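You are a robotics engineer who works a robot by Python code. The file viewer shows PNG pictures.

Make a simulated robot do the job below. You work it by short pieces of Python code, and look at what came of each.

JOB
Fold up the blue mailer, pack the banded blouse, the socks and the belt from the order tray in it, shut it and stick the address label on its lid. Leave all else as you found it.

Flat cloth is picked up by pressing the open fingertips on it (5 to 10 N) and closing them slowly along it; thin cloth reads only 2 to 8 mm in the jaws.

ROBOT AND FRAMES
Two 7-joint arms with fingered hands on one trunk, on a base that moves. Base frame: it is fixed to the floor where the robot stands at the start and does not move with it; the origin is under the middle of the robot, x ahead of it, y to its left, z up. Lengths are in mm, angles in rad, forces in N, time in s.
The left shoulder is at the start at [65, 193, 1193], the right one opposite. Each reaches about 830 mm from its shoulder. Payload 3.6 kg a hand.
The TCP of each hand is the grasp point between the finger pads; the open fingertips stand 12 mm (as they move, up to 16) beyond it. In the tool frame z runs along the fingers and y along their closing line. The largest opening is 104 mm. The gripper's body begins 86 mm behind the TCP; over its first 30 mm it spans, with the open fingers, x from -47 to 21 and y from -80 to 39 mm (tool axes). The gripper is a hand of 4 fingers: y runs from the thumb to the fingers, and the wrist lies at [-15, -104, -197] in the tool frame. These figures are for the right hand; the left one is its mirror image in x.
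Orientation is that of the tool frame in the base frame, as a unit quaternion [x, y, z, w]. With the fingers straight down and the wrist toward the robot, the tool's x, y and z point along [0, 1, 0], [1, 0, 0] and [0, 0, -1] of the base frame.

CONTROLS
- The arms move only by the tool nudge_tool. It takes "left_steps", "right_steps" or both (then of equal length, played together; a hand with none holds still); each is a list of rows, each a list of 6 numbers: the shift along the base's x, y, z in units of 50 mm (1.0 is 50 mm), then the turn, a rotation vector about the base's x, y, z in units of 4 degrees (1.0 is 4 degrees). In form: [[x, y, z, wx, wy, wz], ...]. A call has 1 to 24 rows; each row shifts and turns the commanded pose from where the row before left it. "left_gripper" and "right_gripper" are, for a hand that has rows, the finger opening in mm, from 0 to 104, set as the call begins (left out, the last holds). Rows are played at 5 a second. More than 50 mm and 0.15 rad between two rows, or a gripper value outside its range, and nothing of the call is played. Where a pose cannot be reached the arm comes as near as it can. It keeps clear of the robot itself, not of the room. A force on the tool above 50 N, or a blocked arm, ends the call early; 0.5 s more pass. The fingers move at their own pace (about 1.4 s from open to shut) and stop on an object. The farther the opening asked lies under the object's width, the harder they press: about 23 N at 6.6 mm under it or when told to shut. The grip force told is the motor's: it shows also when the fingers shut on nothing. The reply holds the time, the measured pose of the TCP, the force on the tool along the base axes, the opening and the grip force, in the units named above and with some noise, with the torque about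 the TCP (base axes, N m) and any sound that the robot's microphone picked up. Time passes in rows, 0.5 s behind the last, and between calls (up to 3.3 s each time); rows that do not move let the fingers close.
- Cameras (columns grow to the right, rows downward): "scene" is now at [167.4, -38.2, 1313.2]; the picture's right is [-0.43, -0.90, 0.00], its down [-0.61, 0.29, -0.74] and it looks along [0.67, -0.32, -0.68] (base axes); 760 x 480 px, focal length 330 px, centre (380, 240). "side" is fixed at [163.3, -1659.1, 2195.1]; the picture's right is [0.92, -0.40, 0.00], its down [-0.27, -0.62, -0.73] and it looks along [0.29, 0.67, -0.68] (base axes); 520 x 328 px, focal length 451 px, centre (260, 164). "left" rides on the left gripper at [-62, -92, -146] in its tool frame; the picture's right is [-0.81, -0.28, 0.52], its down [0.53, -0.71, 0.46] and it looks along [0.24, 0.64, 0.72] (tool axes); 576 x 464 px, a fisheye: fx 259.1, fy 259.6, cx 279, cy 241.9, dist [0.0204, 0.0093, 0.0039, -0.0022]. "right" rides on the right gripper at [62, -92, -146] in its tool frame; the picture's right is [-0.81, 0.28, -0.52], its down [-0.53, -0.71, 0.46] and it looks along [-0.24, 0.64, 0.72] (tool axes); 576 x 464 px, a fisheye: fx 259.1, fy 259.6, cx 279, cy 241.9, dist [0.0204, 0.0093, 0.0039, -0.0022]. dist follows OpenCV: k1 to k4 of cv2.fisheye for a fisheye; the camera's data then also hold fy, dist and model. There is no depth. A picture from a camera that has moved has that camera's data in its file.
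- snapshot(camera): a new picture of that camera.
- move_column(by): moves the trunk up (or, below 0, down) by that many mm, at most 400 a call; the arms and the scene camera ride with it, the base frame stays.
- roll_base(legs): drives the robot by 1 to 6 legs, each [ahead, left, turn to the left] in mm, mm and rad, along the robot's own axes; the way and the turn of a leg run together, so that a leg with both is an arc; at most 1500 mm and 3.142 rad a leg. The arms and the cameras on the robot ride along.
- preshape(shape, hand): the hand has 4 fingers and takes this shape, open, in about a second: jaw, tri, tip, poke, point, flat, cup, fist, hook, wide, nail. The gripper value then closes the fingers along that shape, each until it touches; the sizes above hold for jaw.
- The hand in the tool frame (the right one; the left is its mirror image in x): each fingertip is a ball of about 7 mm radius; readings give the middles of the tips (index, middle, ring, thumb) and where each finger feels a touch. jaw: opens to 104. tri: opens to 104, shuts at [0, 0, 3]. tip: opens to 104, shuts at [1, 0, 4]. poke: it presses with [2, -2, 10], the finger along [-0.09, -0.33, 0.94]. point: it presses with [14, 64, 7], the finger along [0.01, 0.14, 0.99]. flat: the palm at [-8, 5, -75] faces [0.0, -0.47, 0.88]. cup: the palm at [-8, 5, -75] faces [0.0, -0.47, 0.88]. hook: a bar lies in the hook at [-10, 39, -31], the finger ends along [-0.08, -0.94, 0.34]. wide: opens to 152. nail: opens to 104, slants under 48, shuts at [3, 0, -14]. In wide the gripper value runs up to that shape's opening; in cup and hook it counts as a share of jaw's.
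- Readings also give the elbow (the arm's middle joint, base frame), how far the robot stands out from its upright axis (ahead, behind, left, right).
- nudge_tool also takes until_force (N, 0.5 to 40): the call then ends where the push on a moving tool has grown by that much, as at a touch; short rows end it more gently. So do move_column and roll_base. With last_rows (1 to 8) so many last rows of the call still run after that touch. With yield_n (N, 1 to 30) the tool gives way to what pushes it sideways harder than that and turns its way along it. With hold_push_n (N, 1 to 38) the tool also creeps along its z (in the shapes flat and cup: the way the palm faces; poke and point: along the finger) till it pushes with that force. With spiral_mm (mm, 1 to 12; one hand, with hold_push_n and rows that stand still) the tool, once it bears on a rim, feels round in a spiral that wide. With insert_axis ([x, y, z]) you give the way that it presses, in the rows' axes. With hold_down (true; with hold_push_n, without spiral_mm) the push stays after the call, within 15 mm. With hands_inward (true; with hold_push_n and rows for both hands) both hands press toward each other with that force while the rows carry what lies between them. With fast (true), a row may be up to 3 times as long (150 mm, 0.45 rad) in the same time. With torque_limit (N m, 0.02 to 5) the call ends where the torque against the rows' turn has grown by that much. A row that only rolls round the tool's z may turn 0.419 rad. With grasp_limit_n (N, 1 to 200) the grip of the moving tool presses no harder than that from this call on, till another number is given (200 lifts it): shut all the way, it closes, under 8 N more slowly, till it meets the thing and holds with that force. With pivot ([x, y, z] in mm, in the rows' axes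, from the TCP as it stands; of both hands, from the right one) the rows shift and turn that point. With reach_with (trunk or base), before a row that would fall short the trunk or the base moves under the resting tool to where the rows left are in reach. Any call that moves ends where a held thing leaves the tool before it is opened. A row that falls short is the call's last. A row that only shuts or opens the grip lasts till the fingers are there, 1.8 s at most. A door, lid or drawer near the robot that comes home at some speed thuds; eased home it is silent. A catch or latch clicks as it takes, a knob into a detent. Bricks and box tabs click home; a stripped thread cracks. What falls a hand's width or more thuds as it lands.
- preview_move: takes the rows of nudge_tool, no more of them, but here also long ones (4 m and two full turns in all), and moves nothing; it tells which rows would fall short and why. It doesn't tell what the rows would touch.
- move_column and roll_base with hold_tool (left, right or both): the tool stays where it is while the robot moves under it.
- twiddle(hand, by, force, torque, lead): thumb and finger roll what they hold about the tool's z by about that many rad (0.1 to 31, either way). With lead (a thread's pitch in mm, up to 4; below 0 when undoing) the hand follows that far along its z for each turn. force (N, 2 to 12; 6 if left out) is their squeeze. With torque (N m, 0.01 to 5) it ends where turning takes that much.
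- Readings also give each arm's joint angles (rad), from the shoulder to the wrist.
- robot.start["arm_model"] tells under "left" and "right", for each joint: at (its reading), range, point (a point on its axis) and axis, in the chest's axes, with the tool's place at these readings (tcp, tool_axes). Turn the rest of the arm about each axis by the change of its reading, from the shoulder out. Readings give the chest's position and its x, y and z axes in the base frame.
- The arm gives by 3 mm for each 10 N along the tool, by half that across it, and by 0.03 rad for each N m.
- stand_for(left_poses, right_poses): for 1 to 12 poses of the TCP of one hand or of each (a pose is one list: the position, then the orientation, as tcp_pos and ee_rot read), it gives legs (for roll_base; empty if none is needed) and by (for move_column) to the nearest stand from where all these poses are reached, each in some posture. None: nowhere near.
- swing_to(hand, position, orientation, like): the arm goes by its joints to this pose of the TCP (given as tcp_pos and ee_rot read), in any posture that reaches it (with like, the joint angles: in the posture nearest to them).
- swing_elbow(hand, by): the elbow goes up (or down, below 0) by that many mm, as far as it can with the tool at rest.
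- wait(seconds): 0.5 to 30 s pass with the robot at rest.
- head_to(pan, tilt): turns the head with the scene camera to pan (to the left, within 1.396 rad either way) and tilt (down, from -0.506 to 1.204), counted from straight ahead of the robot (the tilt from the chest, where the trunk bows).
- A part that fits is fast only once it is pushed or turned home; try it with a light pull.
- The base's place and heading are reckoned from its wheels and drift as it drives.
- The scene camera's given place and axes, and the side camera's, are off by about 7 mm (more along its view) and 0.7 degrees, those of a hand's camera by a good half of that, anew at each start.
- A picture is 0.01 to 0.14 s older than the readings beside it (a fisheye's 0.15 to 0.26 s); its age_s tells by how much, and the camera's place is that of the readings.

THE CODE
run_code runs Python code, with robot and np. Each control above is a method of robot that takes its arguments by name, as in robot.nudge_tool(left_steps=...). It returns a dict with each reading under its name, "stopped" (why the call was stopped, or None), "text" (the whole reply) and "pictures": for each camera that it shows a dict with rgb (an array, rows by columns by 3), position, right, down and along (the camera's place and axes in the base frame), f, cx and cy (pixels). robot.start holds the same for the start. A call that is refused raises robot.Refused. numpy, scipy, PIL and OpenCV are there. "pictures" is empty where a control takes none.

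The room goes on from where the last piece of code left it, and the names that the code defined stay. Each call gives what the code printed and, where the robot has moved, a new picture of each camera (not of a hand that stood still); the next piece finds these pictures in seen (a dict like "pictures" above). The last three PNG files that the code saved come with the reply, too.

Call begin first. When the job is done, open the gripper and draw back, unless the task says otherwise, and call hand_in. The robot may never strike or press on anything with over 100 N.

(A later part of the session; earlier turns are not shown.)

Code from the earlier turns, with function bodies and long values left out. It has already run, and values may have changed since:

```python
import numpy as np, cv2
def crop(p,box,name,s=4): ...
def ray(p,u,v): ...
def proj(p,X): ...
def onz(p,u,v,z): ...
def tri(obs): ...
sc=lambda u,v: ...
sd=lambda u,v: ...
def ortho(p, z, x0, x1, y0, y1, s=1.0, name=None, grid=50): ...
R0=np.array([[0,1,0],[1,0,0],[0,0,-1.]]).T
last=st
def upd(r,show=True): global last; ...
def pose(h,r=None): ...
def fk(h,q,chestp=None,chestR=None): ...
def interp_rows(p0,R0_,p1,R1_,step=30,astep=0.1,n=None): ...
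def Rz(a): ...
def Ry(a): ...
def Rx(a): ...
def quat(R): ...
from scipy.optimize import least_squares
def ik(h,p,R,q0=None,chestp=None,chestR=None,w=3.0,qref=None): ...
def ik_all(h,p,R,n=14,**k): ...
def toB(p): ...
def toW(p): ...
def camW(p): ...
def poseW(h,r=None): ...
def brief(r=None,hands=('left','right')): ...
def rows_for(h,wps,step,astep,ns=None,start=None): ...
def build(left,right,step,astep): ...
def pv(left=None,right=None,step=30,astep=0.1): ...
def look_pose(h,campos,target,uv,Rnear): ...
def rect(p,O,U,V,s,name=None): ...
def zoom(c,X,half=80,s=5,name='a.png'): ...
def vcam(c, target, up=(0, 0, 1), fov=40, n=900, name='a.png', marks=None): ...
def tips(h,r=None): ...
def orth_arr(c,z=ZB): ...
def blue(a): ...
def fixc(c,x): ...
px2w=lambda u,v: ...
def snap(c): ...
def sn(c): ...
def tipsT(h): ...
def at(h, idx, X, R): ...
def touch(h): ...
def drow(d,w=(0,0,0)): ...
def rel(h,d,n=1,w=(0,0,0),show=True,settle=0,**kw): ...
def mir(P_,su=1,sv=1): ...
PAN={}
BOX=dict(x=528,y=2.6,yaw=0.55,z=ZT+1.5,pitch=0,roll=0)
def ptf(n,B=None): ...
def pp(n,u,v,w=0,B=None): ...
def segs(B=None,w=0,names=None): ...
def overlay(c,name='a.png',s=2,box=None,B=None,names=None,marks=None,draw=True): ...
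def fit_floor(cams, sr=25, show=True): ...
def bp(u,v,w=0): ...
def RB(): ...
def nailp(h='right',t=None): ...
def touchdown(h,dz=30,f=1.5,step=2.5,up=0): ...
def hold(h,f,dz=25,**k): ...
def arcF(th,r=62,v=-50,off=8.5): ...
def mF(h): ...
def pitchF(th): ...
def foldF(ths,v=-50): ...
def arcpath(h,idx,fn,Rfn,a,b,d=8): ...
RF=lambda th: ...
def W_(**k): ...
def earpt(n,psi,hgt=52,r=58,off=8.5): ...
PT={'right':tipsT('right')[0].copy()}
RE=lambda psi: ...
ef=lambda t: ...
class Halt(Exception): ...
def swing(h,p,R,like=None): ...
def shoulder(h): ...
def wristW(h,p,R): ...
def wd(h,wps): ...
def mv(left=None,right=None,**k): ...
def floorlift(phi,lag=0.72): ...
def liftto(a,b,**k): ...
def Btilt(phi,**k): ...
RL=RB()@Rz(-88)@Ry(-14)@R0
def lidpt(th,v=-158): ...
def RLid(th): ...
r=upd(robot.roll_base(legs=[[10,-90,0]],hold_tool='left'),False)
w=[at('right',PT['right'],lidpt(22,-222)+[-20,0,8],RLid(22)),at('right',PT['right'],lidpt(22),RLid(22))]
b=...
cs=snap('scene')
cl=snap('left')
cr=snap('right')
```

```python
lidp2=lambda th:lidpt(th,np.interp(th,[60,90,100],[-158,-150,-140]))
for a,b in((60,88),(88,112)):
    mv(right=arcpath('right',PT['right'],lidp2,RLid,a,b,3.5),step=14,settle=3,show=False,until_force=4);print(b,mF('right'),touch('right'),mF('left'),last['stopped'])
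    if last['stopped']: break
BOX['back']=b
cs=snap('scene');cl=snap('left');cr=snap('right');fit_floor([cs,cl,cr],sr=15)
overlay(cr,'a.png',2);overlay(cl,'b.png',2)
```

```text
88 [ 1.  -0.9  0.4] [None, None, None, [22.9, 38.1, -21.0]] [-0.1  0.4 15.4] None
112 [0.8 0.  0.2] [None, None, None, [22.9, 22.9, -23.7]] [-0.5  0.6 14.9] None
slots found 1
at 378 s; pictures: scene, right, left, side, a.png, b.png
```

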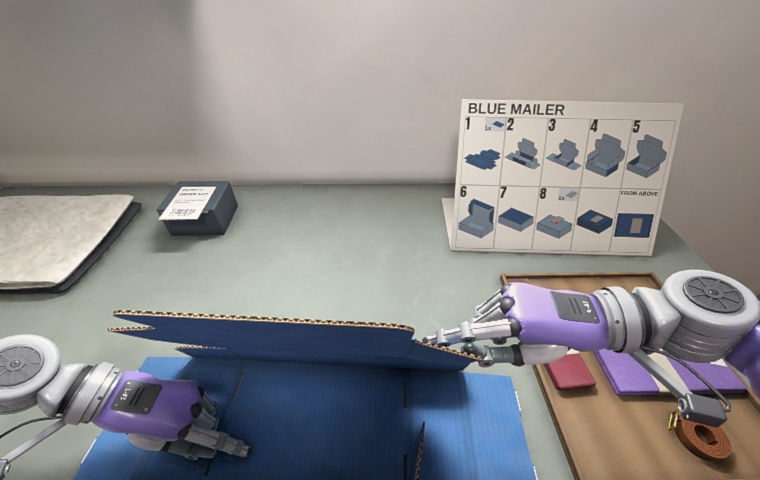

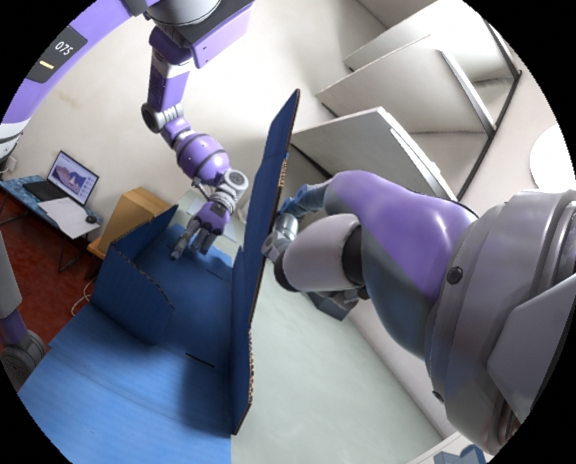

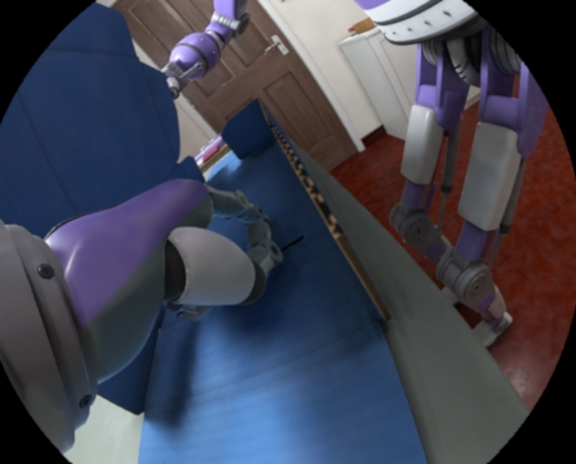

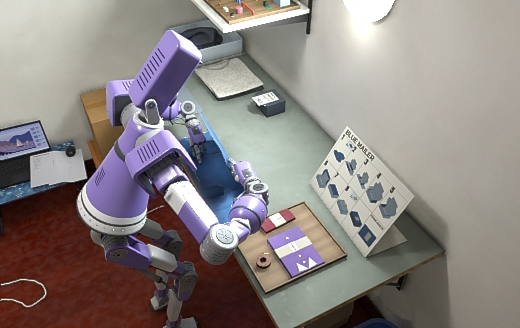

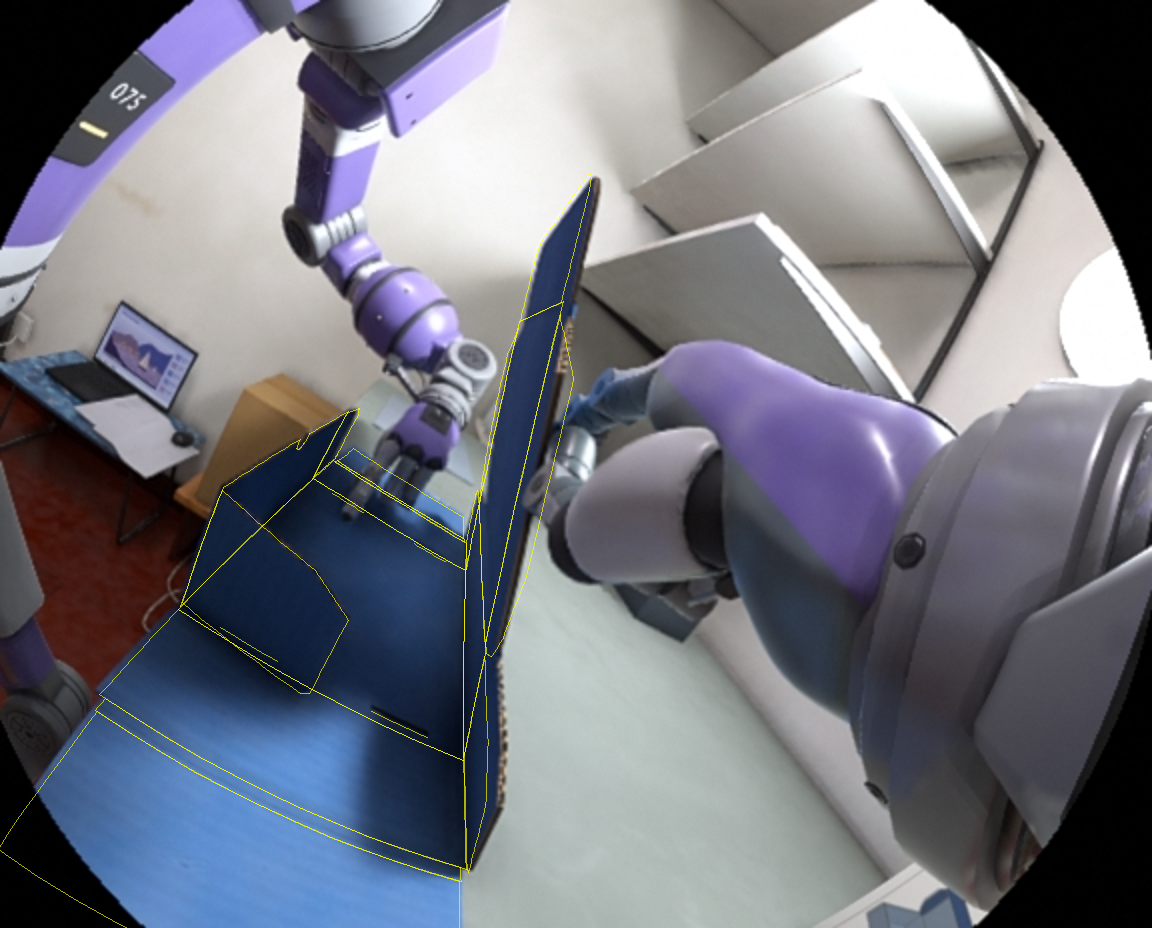

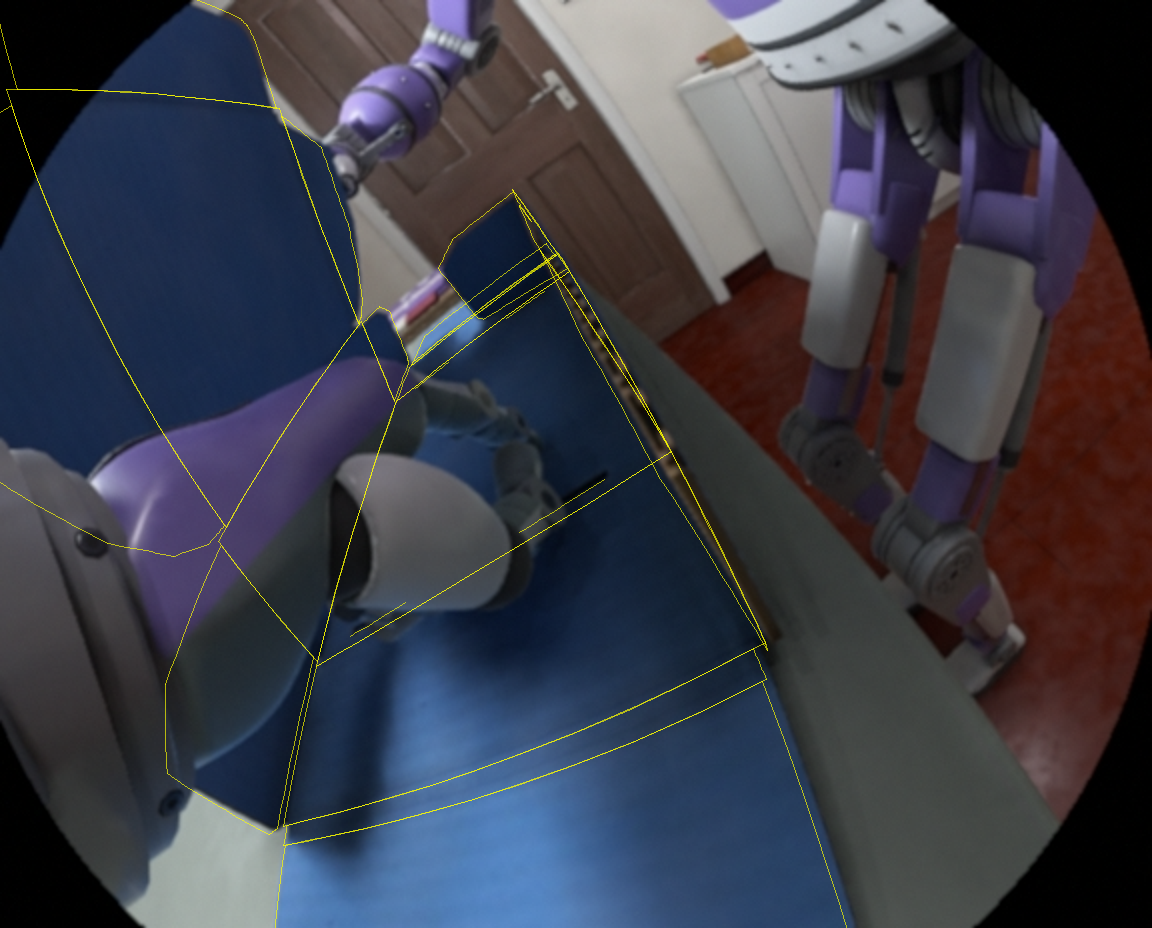

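```python
mv(right=arcpath('right',PT['right'],lidp2,RLid,112,129,3),step=14,settle=3,show=False,until_force=4);print(mF('right'),touch('right'),mF('left'),touch('left'),last['stopped'])
cr=snap('right');overlay(cr,'a.png',2,B=W_(back=126,lid=5))
mv(right=arcpath('right',PT['right'],lidp2,RLid,129,78,4),step=14,settle=3,show=False,until_force=4)
BOX['back']=90
cr=snap('right');overlay(cr,'b.png',2)
```

```text
[ 0.7 -0.3  0.6] [[17.5, 61.0, 4.1], None, None, [21.8, 22.8, -21.7]] [-0.   0.4 15.2] [[-14.1, 60.2, 3.7], None, None, None] None
at 389 s; pictures: scene, right, side, a.png, b.png
```

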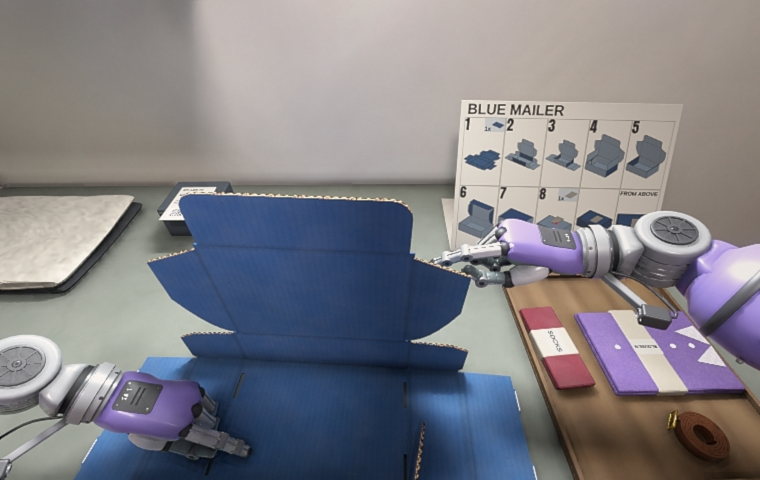

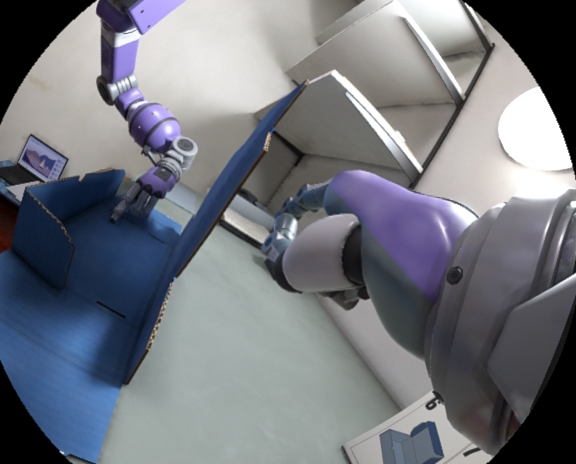

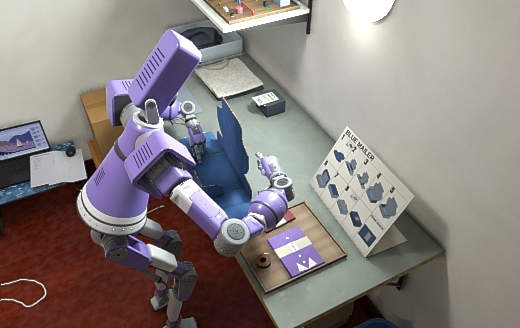

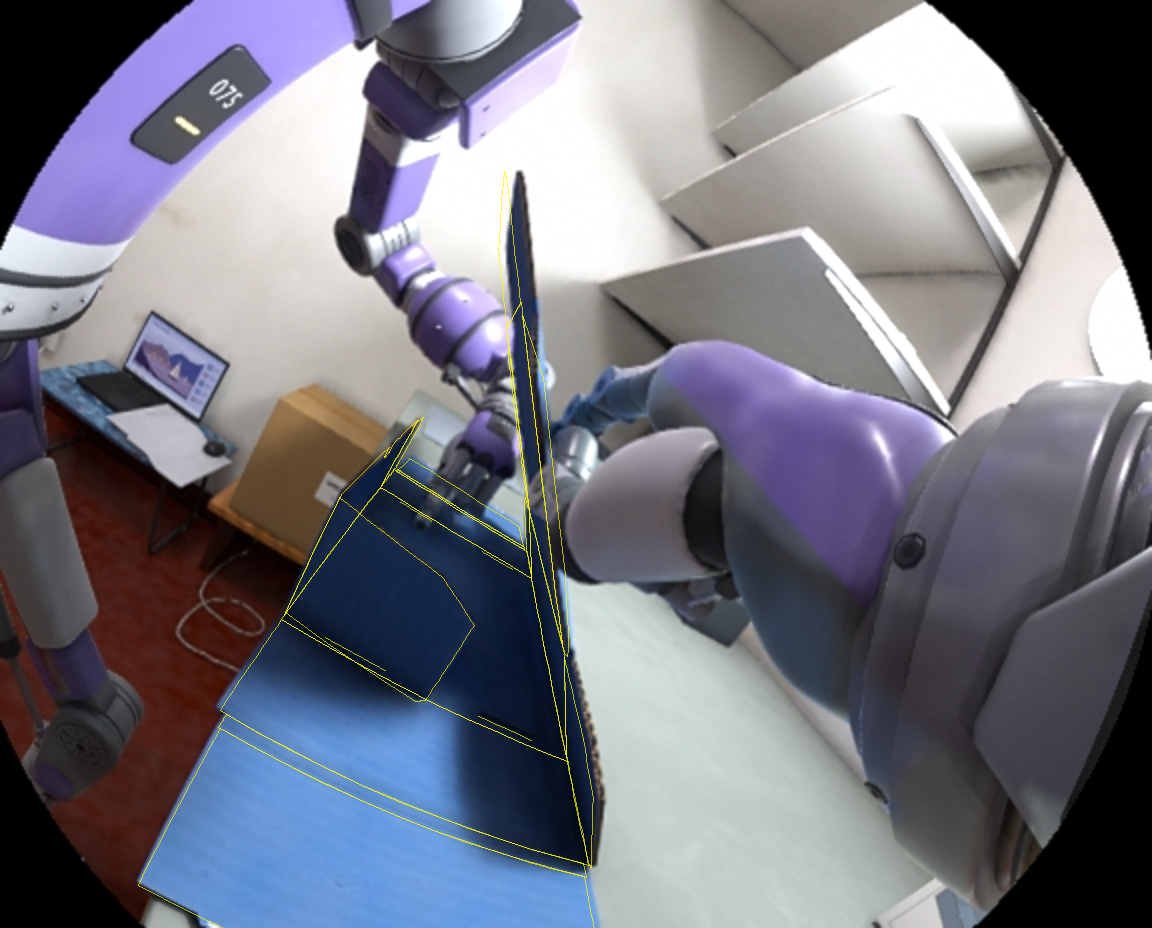

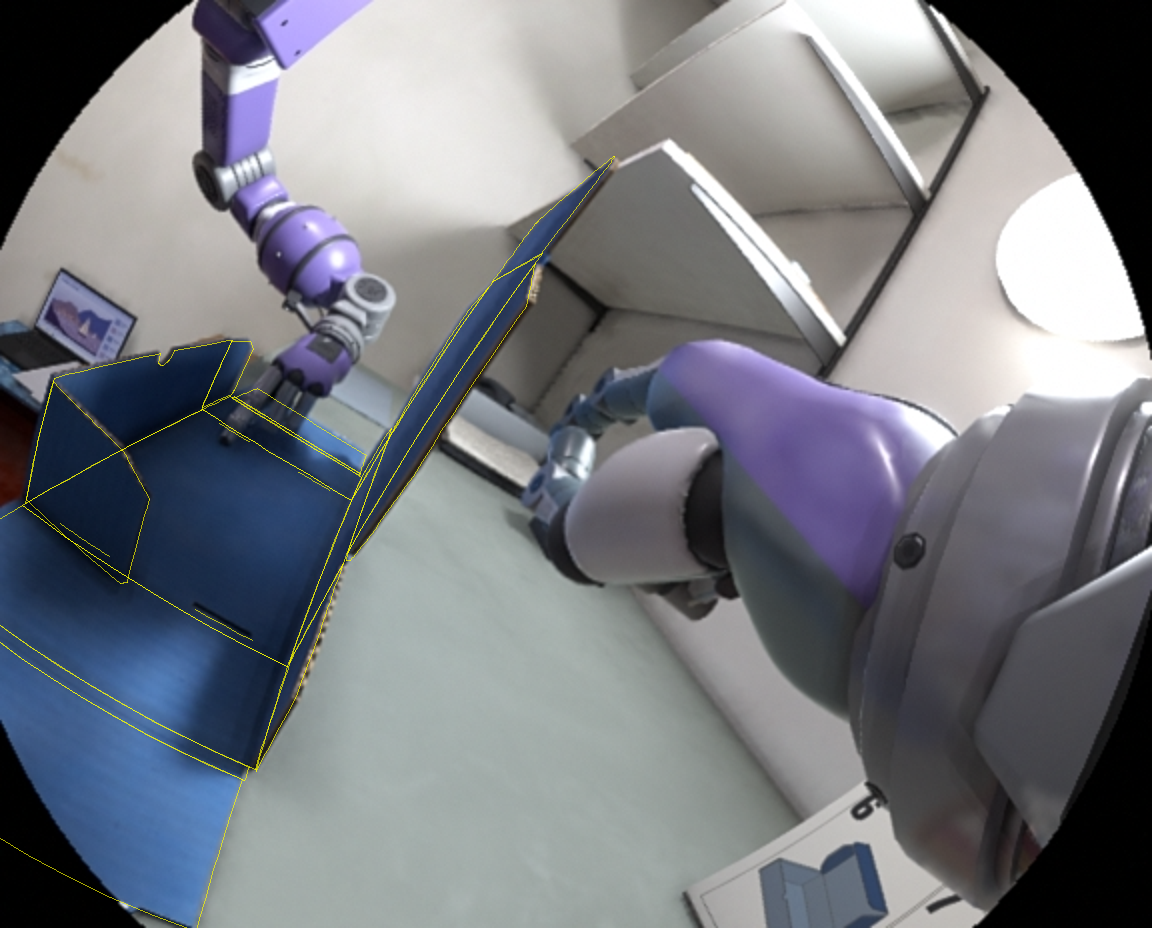

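```python
BOX.update(back=88.5,lid=2)
eb=lambda t:earpt('beR',t,hgt=18,r=62)
REb=lambda psi:RB()@Rz(np.interp(psi,[0,60,128],[100,95,80]))@Ry(-20)@R0
w=[(poseW('right')[0]+[10,-70,0],None),at('right',PT['right'],eb(-15)+[0,-25,25],REb(0)),at('right',PT['right'],eb(-12),REb(0))]
pv(right=w)
mv(right=w,step=20,until_force=4)
def dofold(h,tip,fn,Rfn,angs,d=7,f=3.5):
    for a,b in zip(angs[:-1],angs[1:]):
        mv(**{h:arcpath(h,tip,fn,Rfn,a,b,d)},step=12,settle=3,show=False,until_force=f);print(b,mF(h),touch(h),last['stopped'])
        if last['stopped']: raise Halt('force')
dofold('right',PT['right'],eb,REb,[-12,30,80,110,126])
cr=snap('right');overlay(cr,'a.png',2,B=W_(beR=126))
mv(right=arcpath('right',PT['right'],eb,REb,126,65,8),step=12,show=False)
BOX['beR']=90
cs=snap('scene');overlay(cs,'b.png',3,(250,200,560,480))
```

```text
every row is in reach
t=398.6 stop=None
 r pW=[ 545.  -252.7  817.4] F=[0.2 0.1 1.3] T=[0.01, -0.01, 0.02] w=95.9 gf=0.0
  * left_still pressing with: 14
  * left_touch: [[-13.2, 60.9, 3.6], -, -, -]
30 [ 1.  -0.3 -0.4] [[18.9, 68.0, 4.4], None, None, None] None
80 [ 0.6 -0.7  0.1] [[18.5, 68.6, 5.0], None, None, None] None
110 [-0.4 -0.8 -0.2] [[11.0, 71.3, 4.7], None, None, None] None
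126 [-0.5 -0.7 -0.6] [[9.5, 68.5, 4.7], None, None, None] None
at 411 s; pictures: scene, right, side, a.png, b.png
```

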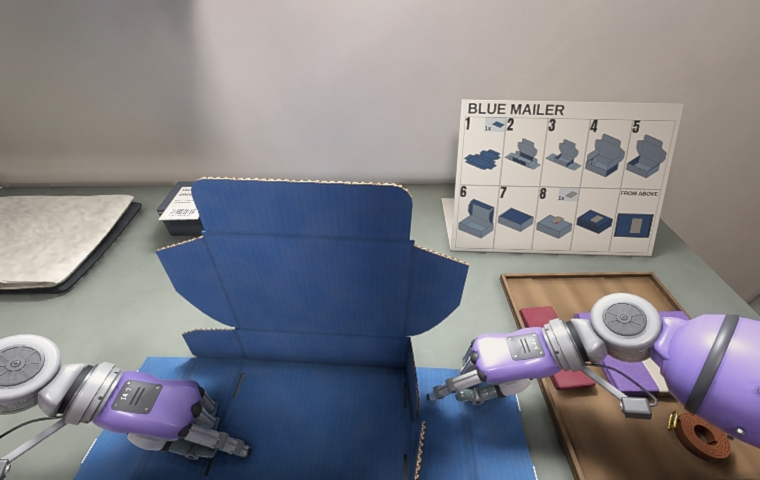

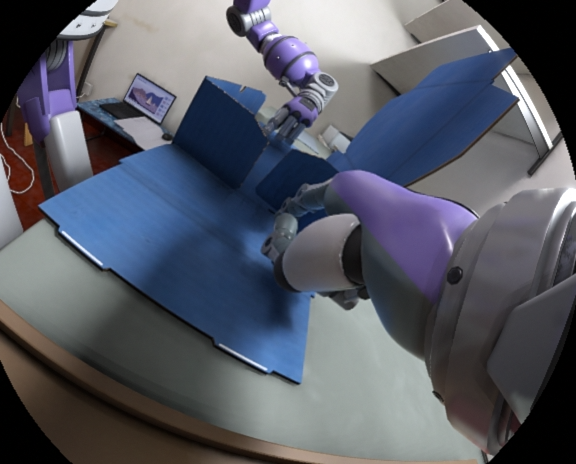

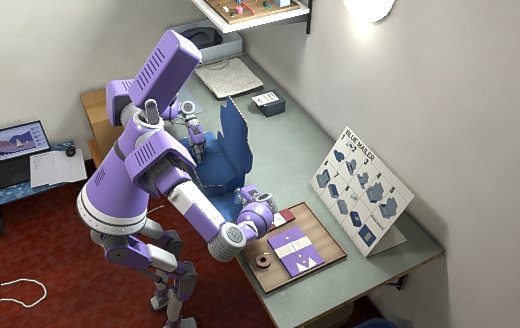

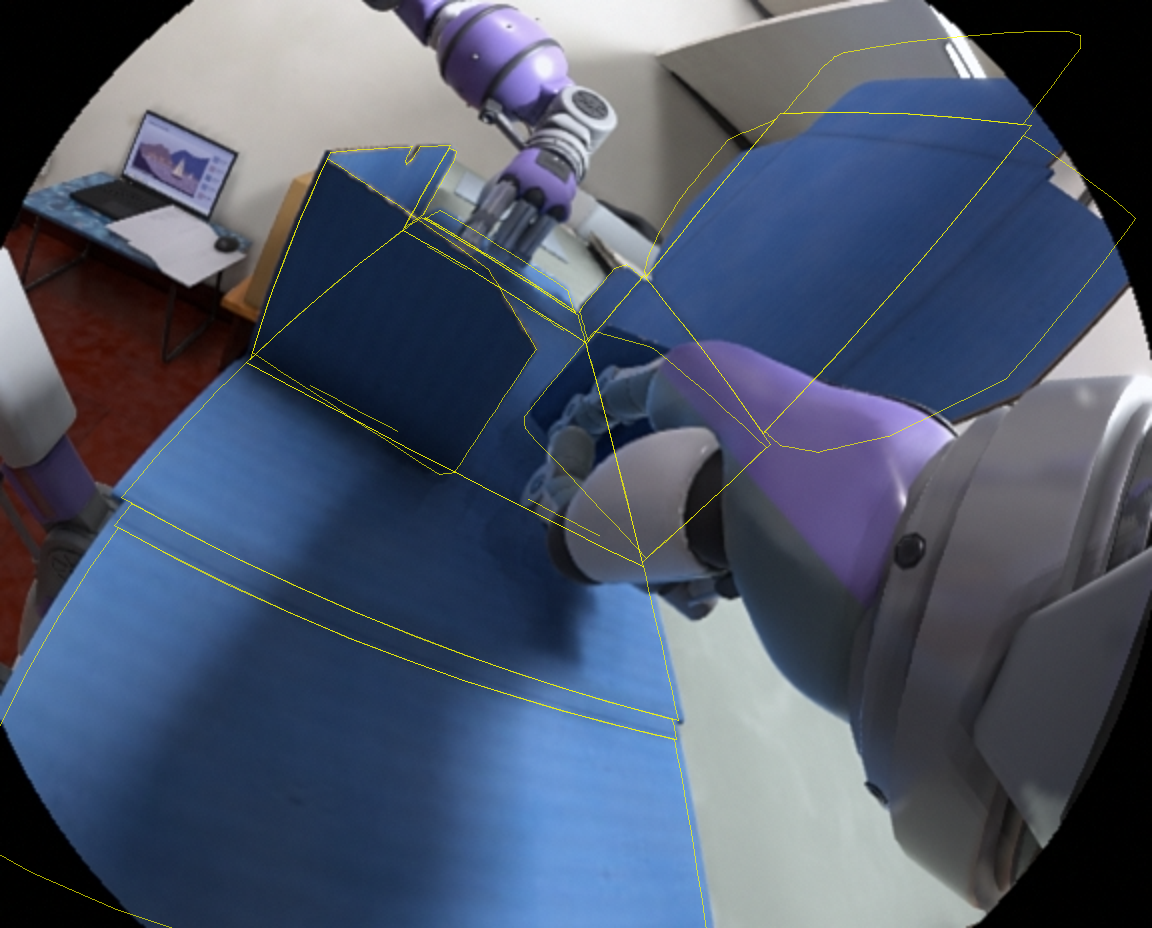

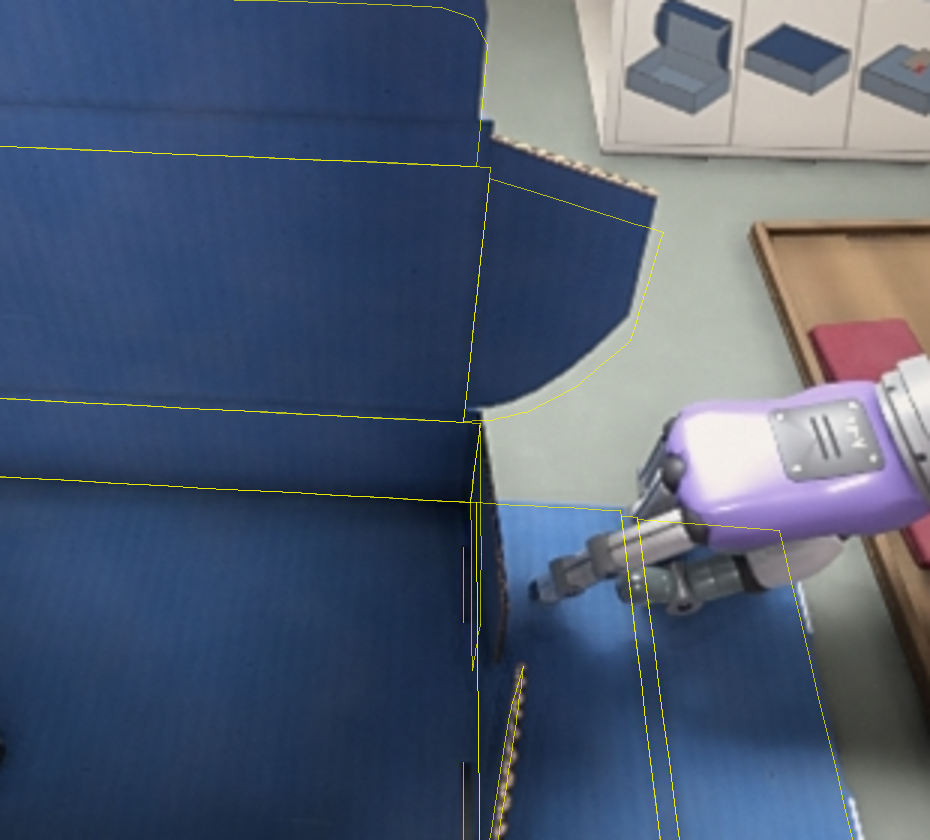

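```python
BOX.update(back=85.5,lid=2,beR=81)
eb=lambda t:earpt('beR',t,hgt=32,r=64)
REb=lambda psi:RB()@Rz(np.interp(psi,[60,135],[82,68]))@Ry(-30)@R0
mv(right=at('right',PT['right'],eb(68),REb(68)),step=10,show=False,until_force=3)
dofold('right',PT['right'],eb,REb,[68,110,136])
mv(right=arcpath('right',PT['right'],eb,REb,136,62,8),step=12,show=False)
ef=lambda t:earpt('feR',t,hgt=25,r=64)
REf=lambda psi:RB()@Rz(np.interp(psi,[60,135],[70,95]))@Ry(-24)@R0
mv(right=at('right',PT['right'],ef(58),REf(58)),step=10,show=False,until_force=3)
dofold('right',PT['right'],ef,REf,[58,100,130])
mv(right=arcpath('right',PT['right'],ef,lambda t:REf(max(t,110)),130,60,8),step=12,show=False)
upd(robot.head_to(pan=0.1,tilt=1.0),False)
BOX.update(beR=90,feR=90)
cs=snap('scene');fit_floor([cs,snap('right'),snap('left')],sr=10);overlay(cs,'b.png',3,(200,100,600,460))
```

```text
110 [ 0.5 -0.3  0.1] [[9.6, 68.9, 5.2], None, None, None] None
136 [-0.4 -1.   0.3] [[10.6, 68.9, 4.4], None, None, None] None
100 [-0.1 -0.4 -0. ] [[18.2, 66.7, 5.9], None, None, None] None
130 [ 0.1 -0.8 -0.1] [[18.8, 68.9, 4.7], None, None, None] None
floor [427.4  -0.8  -3.5] n 3 res 1.3
at 433 s; pictures: scene, right, left, side, b.png
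```

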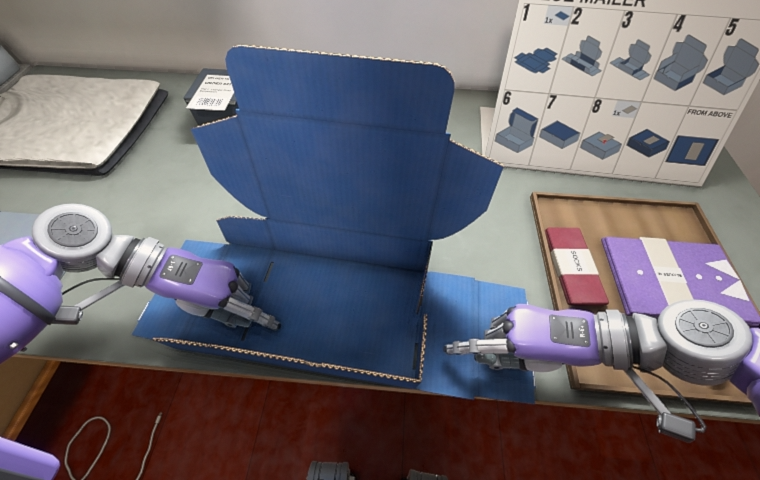

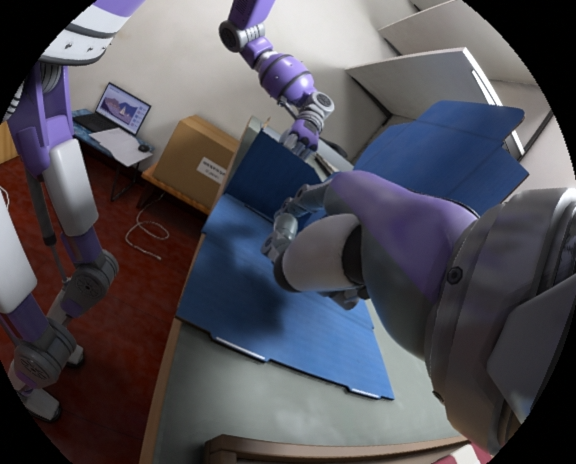

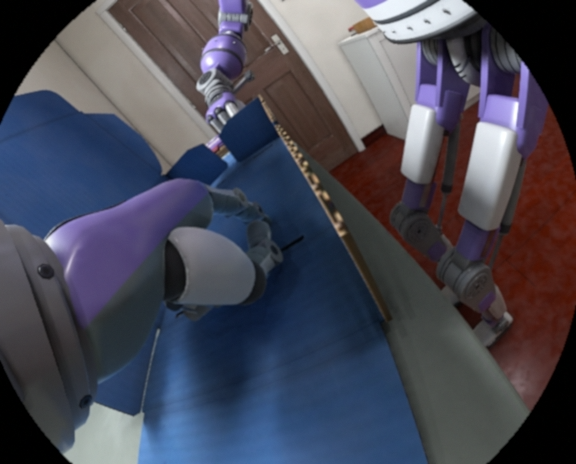

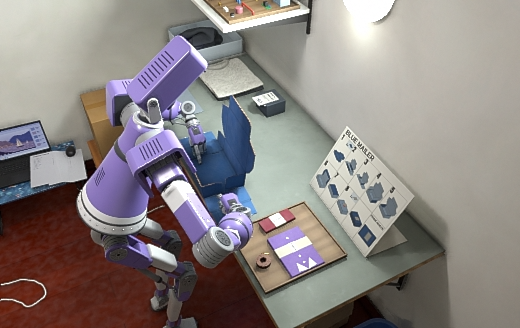

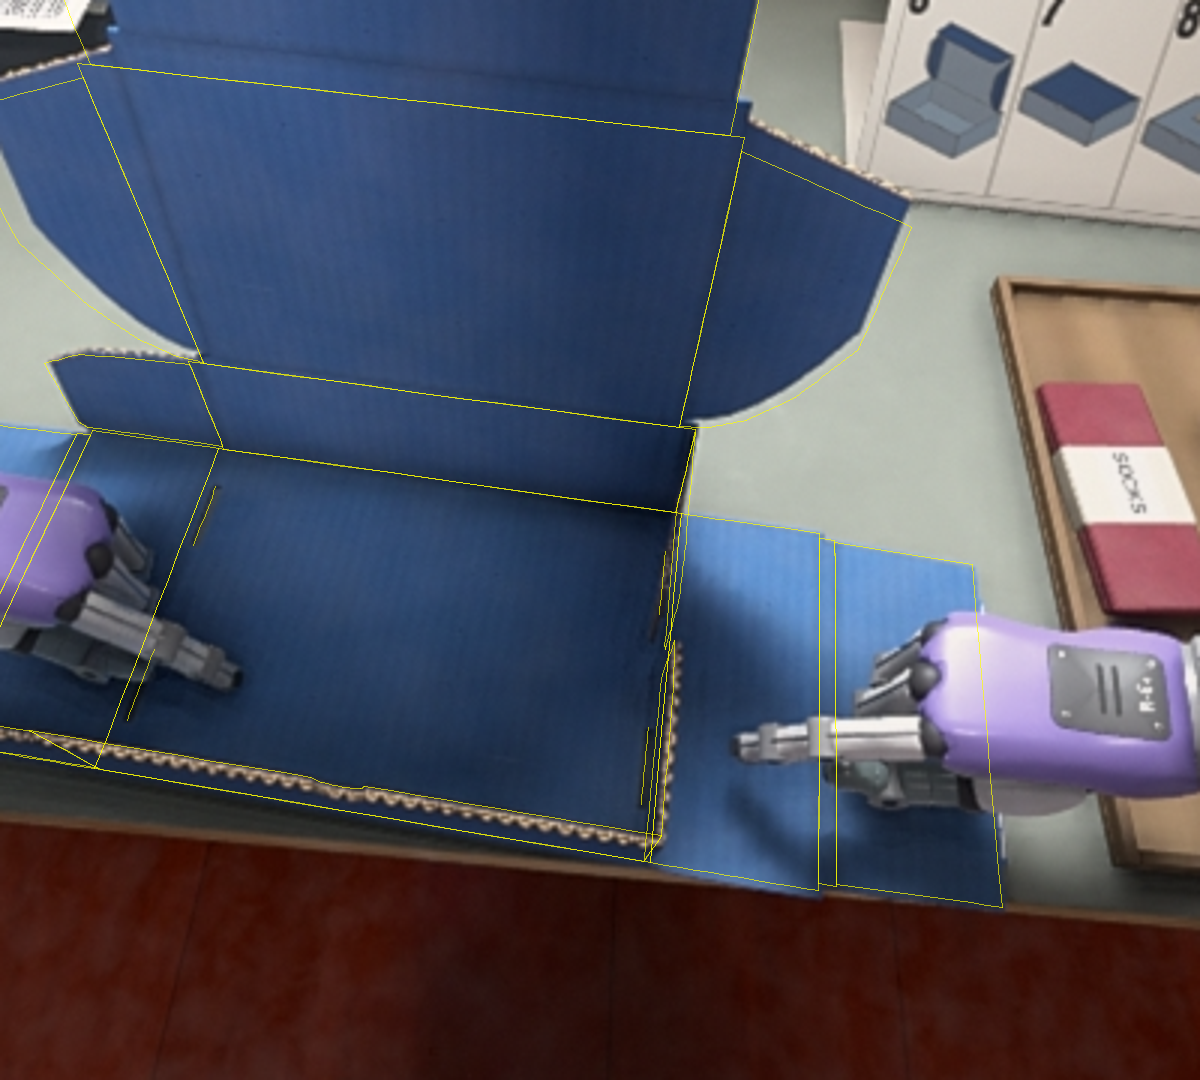

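```python
BOX.update(back=83,lid=2,beR=93,feR=89,front=86)
mv(left=[(poseW('left')[0]+[0,20,40],None),([400,270,930],Rz(-70)@Ry(-10)@R0)],right=[(poseW('right')[0]+[0,-20,30],None),([400,-290,940],Rz(70)@Ry(-10)@R0)],show=False)
r=upd(robot.roll_base(legs=[[-95,90,0]]),False);print(r['robot x, y, heading'],toW([*r['robot x, y, heading'][:2],0]))
upd(robot.head_to(pan=0,tilt=0.9),False)
upd(robot.preshape(shape='jaw',hand='right'),False)
cs=snap('scene');fit_floor([cs,snap('right'),snap('left')],sr=15)
RR=RB()@Rz(80)@R0
w=[(bp(-15,-200,135),RR),(bp(-15,-25,125),RR),(bp(-15,-25,24),RR)];print(wd('right',w))
mv(right=w,rg=85,step=25,settle=1,show=False);hold('right',14)
cs=snap('scene');fit_floor([cs,snap('right'),snap('left')],sr=15);overlay(cs,'b.png',2.5,(130,60,630,460))
```

```text
[117.1, -297.5, 0.068] [ 6.3 -0.5  0. ]
floor [435.1   6.   -0.7] n 2 res 5.5
[366. 360. 389.]
right holds [419.9 -18.4 833.8] [-1.9 -0.5 15.5]
floor [435.  15.  -1.] n 2 res 2.7
at 447 s; pictures: scene, right, left, side, b.png
```

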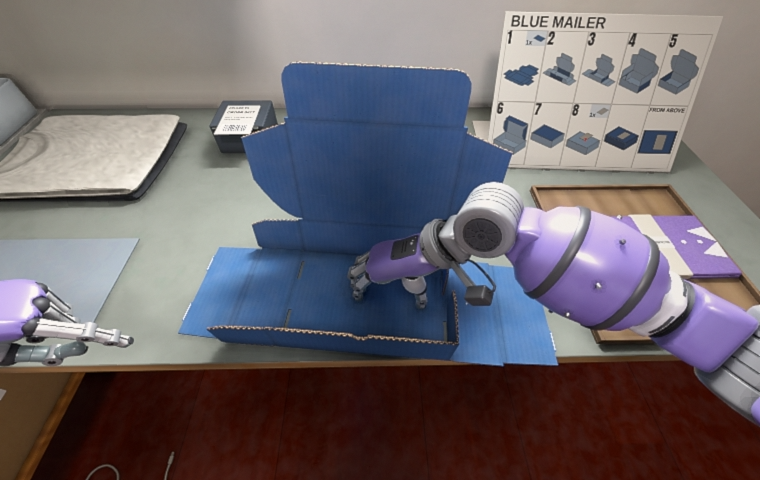

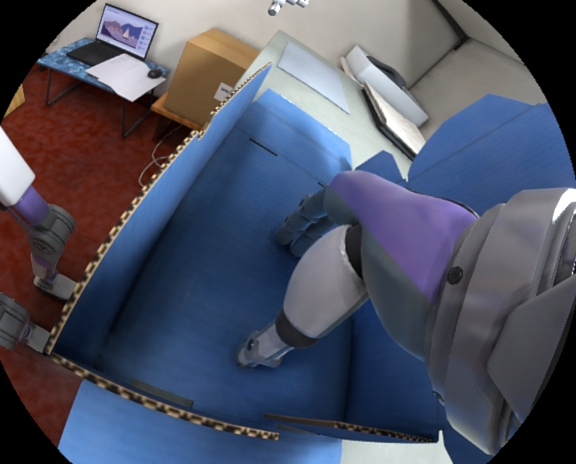

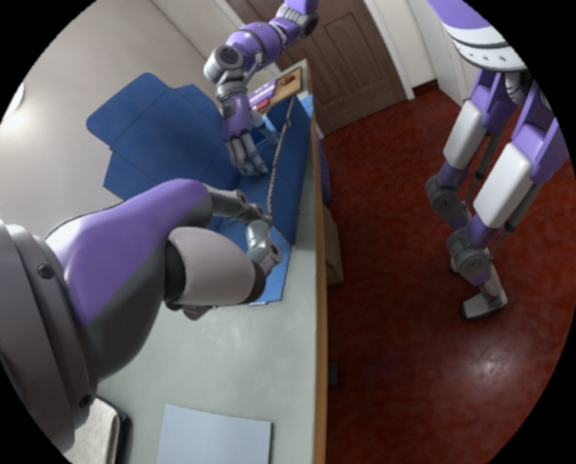

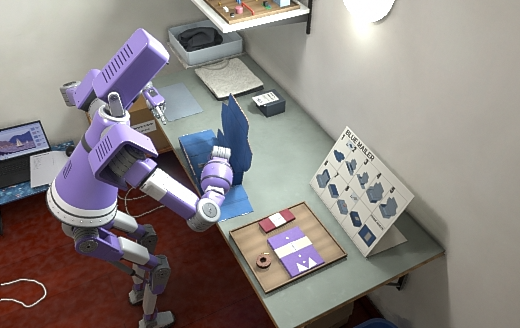

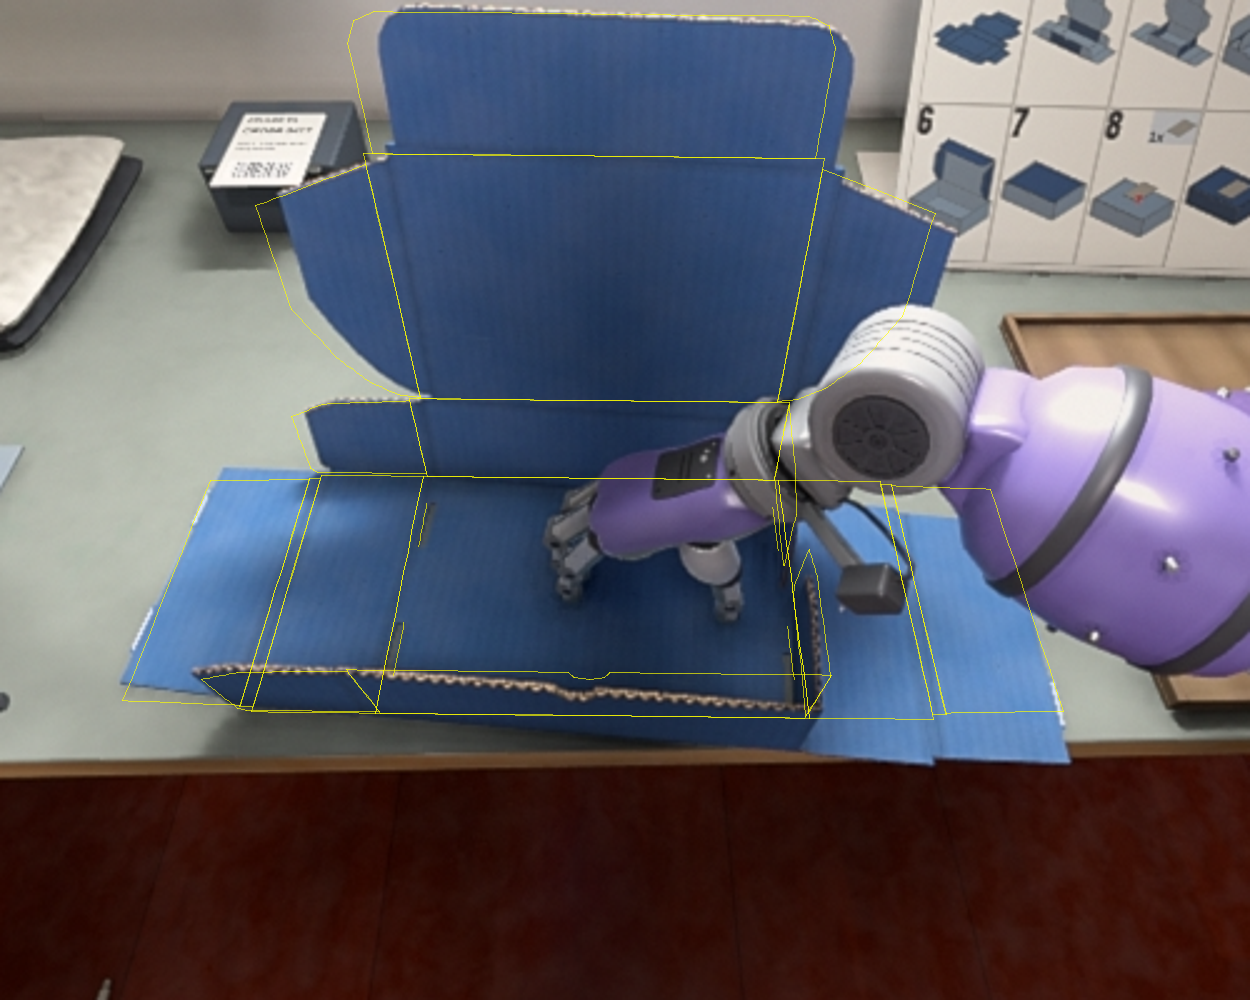

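```python
from matplotlib.path import Path as MP
```

```text
Traceback (most recent call last):
  File "code63", line 2, in <module>
    from matplotlib.path import Path as MP
ModuleNotFoundError: No module named 'matplotlib'
at 447 s; pictures: none, as the robot has not moved
```

```python
from scipy.ndimage import map_coordinates,gaussian_filter
def inpoly(poly,pts):
    poly=np.array(poly,float);x,y=pts[:,0],pts[:,1];ins=np.zeros(len(pts),bool)
    for (x1,y1),(x2,y2) in zip(poly,np.roll(poly,-1,0)):
        if y1!=y2: ins^=((y1>y)!=(y2>y))&(x<(x2-x1)*(y-y1)/(y2-y1)+x1)
    return ins
def hits(o,D,B):
    # nearest panel hit distance along rays D from o
    best=np.full(len(D),np.inf)
    for n in PAN:
        R,t=ptf(n,B);ol=R.T@(o-t);Dl=D@R
        s=-ol[2]/np.where(np.abs(Dl[:,2])<1e-9,1e-9,Dl[:,2]);Q=ol+s[:,None]*Dl
        ok=(s>0)&inpoly(PAN[n][3],Q[:,:2]);best=np.where(ok&(s<best),s,best)
    return best
ESAMP=[]
for n in PAN:
    Q=np.array(PAN[n][3],float)
    for a,b in zip(Q,np.roll(Q,-1,0)):
        L=np.linalg.norm(b-a)
        if L<15: continue
        for t in np.arange(6,L-5,9): ESAMP.append((n,a+(b-a)*t/L,(b-a)/L))
def espos(B,idx=None):
    T={n:ptf(n,B) for n in PAN};S=ESAMP if idx is None else [ESAMP[i] for i in idx]
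    return np.array([T[n][0][:,:2]@p+T[n][1] for n,p,d in S]),np.array([T[n][0][:,:2]@d for n,p,d in S])
def boxness(rgb):
    a=rgb.astype(np.float32);s=a.sum(2)+25
    return np.clip(((a[...,2]-a[...,0])/s-0.05)*8,0,1)*np.clip(((a[...,1]-a[...,0])/s-0.01)*25,0,1)
def fit_edges(cams,params,srs=(10,6,4),show=True,prior=0.05):
    global BOX
    ims=[gaussian_filter(boxness(c['rgb']),0.7) for c in cams];B0=dict(BOX)
    for sr in srs:
        X,Tn=espos(BOX);obs=[]
        for c,im in zip(cams,ims):
            o=np.array(c['position']);D=X-o;d=np.linalg.norm(D,axis=1);vis=(hits(o,D/d[:,None],BOX)>d-3)&(D@c['along']>0.25*d)
            nr=np.cross(D/d[:,None],Tn);nr/=np.linalg.norm(nr,axis=1)[:,None]+1e-9
            sd_=[]
            for sg in(1,-1):
                E=D+sg*nr*(d[:,None]/c['f']*3.5);sd_.append(np.isfinite(hits(o,E/np.linalg.norm(E,axis=1)[:,None],BOX)))
            sil=vis&(sd_[0]!=sd_[1]);uv=proj(c,X);n2=proj(c,X+nr*np.where(sd_[0],1,-1)[:,None])-uv;t2=proj(c,X+Tn)-uv
            t2/=np.linalg.norm(t2,axis=1)[:,None]+1e-9;n2-=(n2*t2).sum(1)[:,None]*t2;n2/=np.linalg.norm(n2,axis=1)[:,None]+1e-9
            of=0 if c.get('model')=='fisheye' else 0.5;H,Wd=im.shape;ks=np.arange(-sr-3,sr+3.1,0.5)
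            for i in np.where(sil&(uv[:,0]>12)&(uv[:,0]<Wd-12)&(uv[:,1]>12)&(uv[:,1]<H-12))[0]:
                pr=map_coordinates(im,[uv[i,1]-of+ks*n2[i,1],uv[i,0]-of+ks*n2[i,0]],order=1)
                g=pr[6:]-pr[:-6];k=np.argmax(g)
                if g[k]>0.45 and 1<k<len(g)-2: obs.append((c,i,uv[i]+ks[k+3]*n2[i],n2[i]))
        if len(obs)<8: print('few edges');return
        idx=[o[1] for o in obs];U=np.array([o[2] for o in obs]);N=np.array([o[3] for o in obs]);cm=[np.array([o[0] is c for o in obs]) for c in cams]
        def f(x):
            Xn,_=espos(W_(**dict(zip(params,x))),idx);r=np.zeros(len(obs))
            for c,m in zip(cams,cm):
                if m.any(): r[m]=((proj(c,Xn[m])-U[m])*N[m]).sum(1)
            return np.r_[r,prior*(x-np.array([B0[k] for k in params]))]
        s=least_squares(f,[BOX[k] for k in params],loss='cauchy',f_scale=max(sr/5,0.8),max_nfev=12)
        BOX.update(dict(zip(params,map(float,s.x))))
    if show: print({k:round(BOX[k],1) for k in params},'n',len(obs),'med',round(float(np.median(np.abs(s.fun[:len(obs)]))),2))
BOX.update(x=427,y=0,yaw=-3.6)
cl=snap('left');cr=snap('right')
fit_edges([cs,cl,cr],['x','y','yaw','back','lid','front'])
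overlay(cs,'b.png',2.5,(130,60,630,460));overlay(cr,'a.png',2)
```

```text
{'x': 423.9, 'y': 15.4, 'yaw': -5.2, 'back': 79.7, 'lid': 3.4, 'front': 88.3} n 540 med 0.53
at 447 s; pictures: b.png, a.png
```

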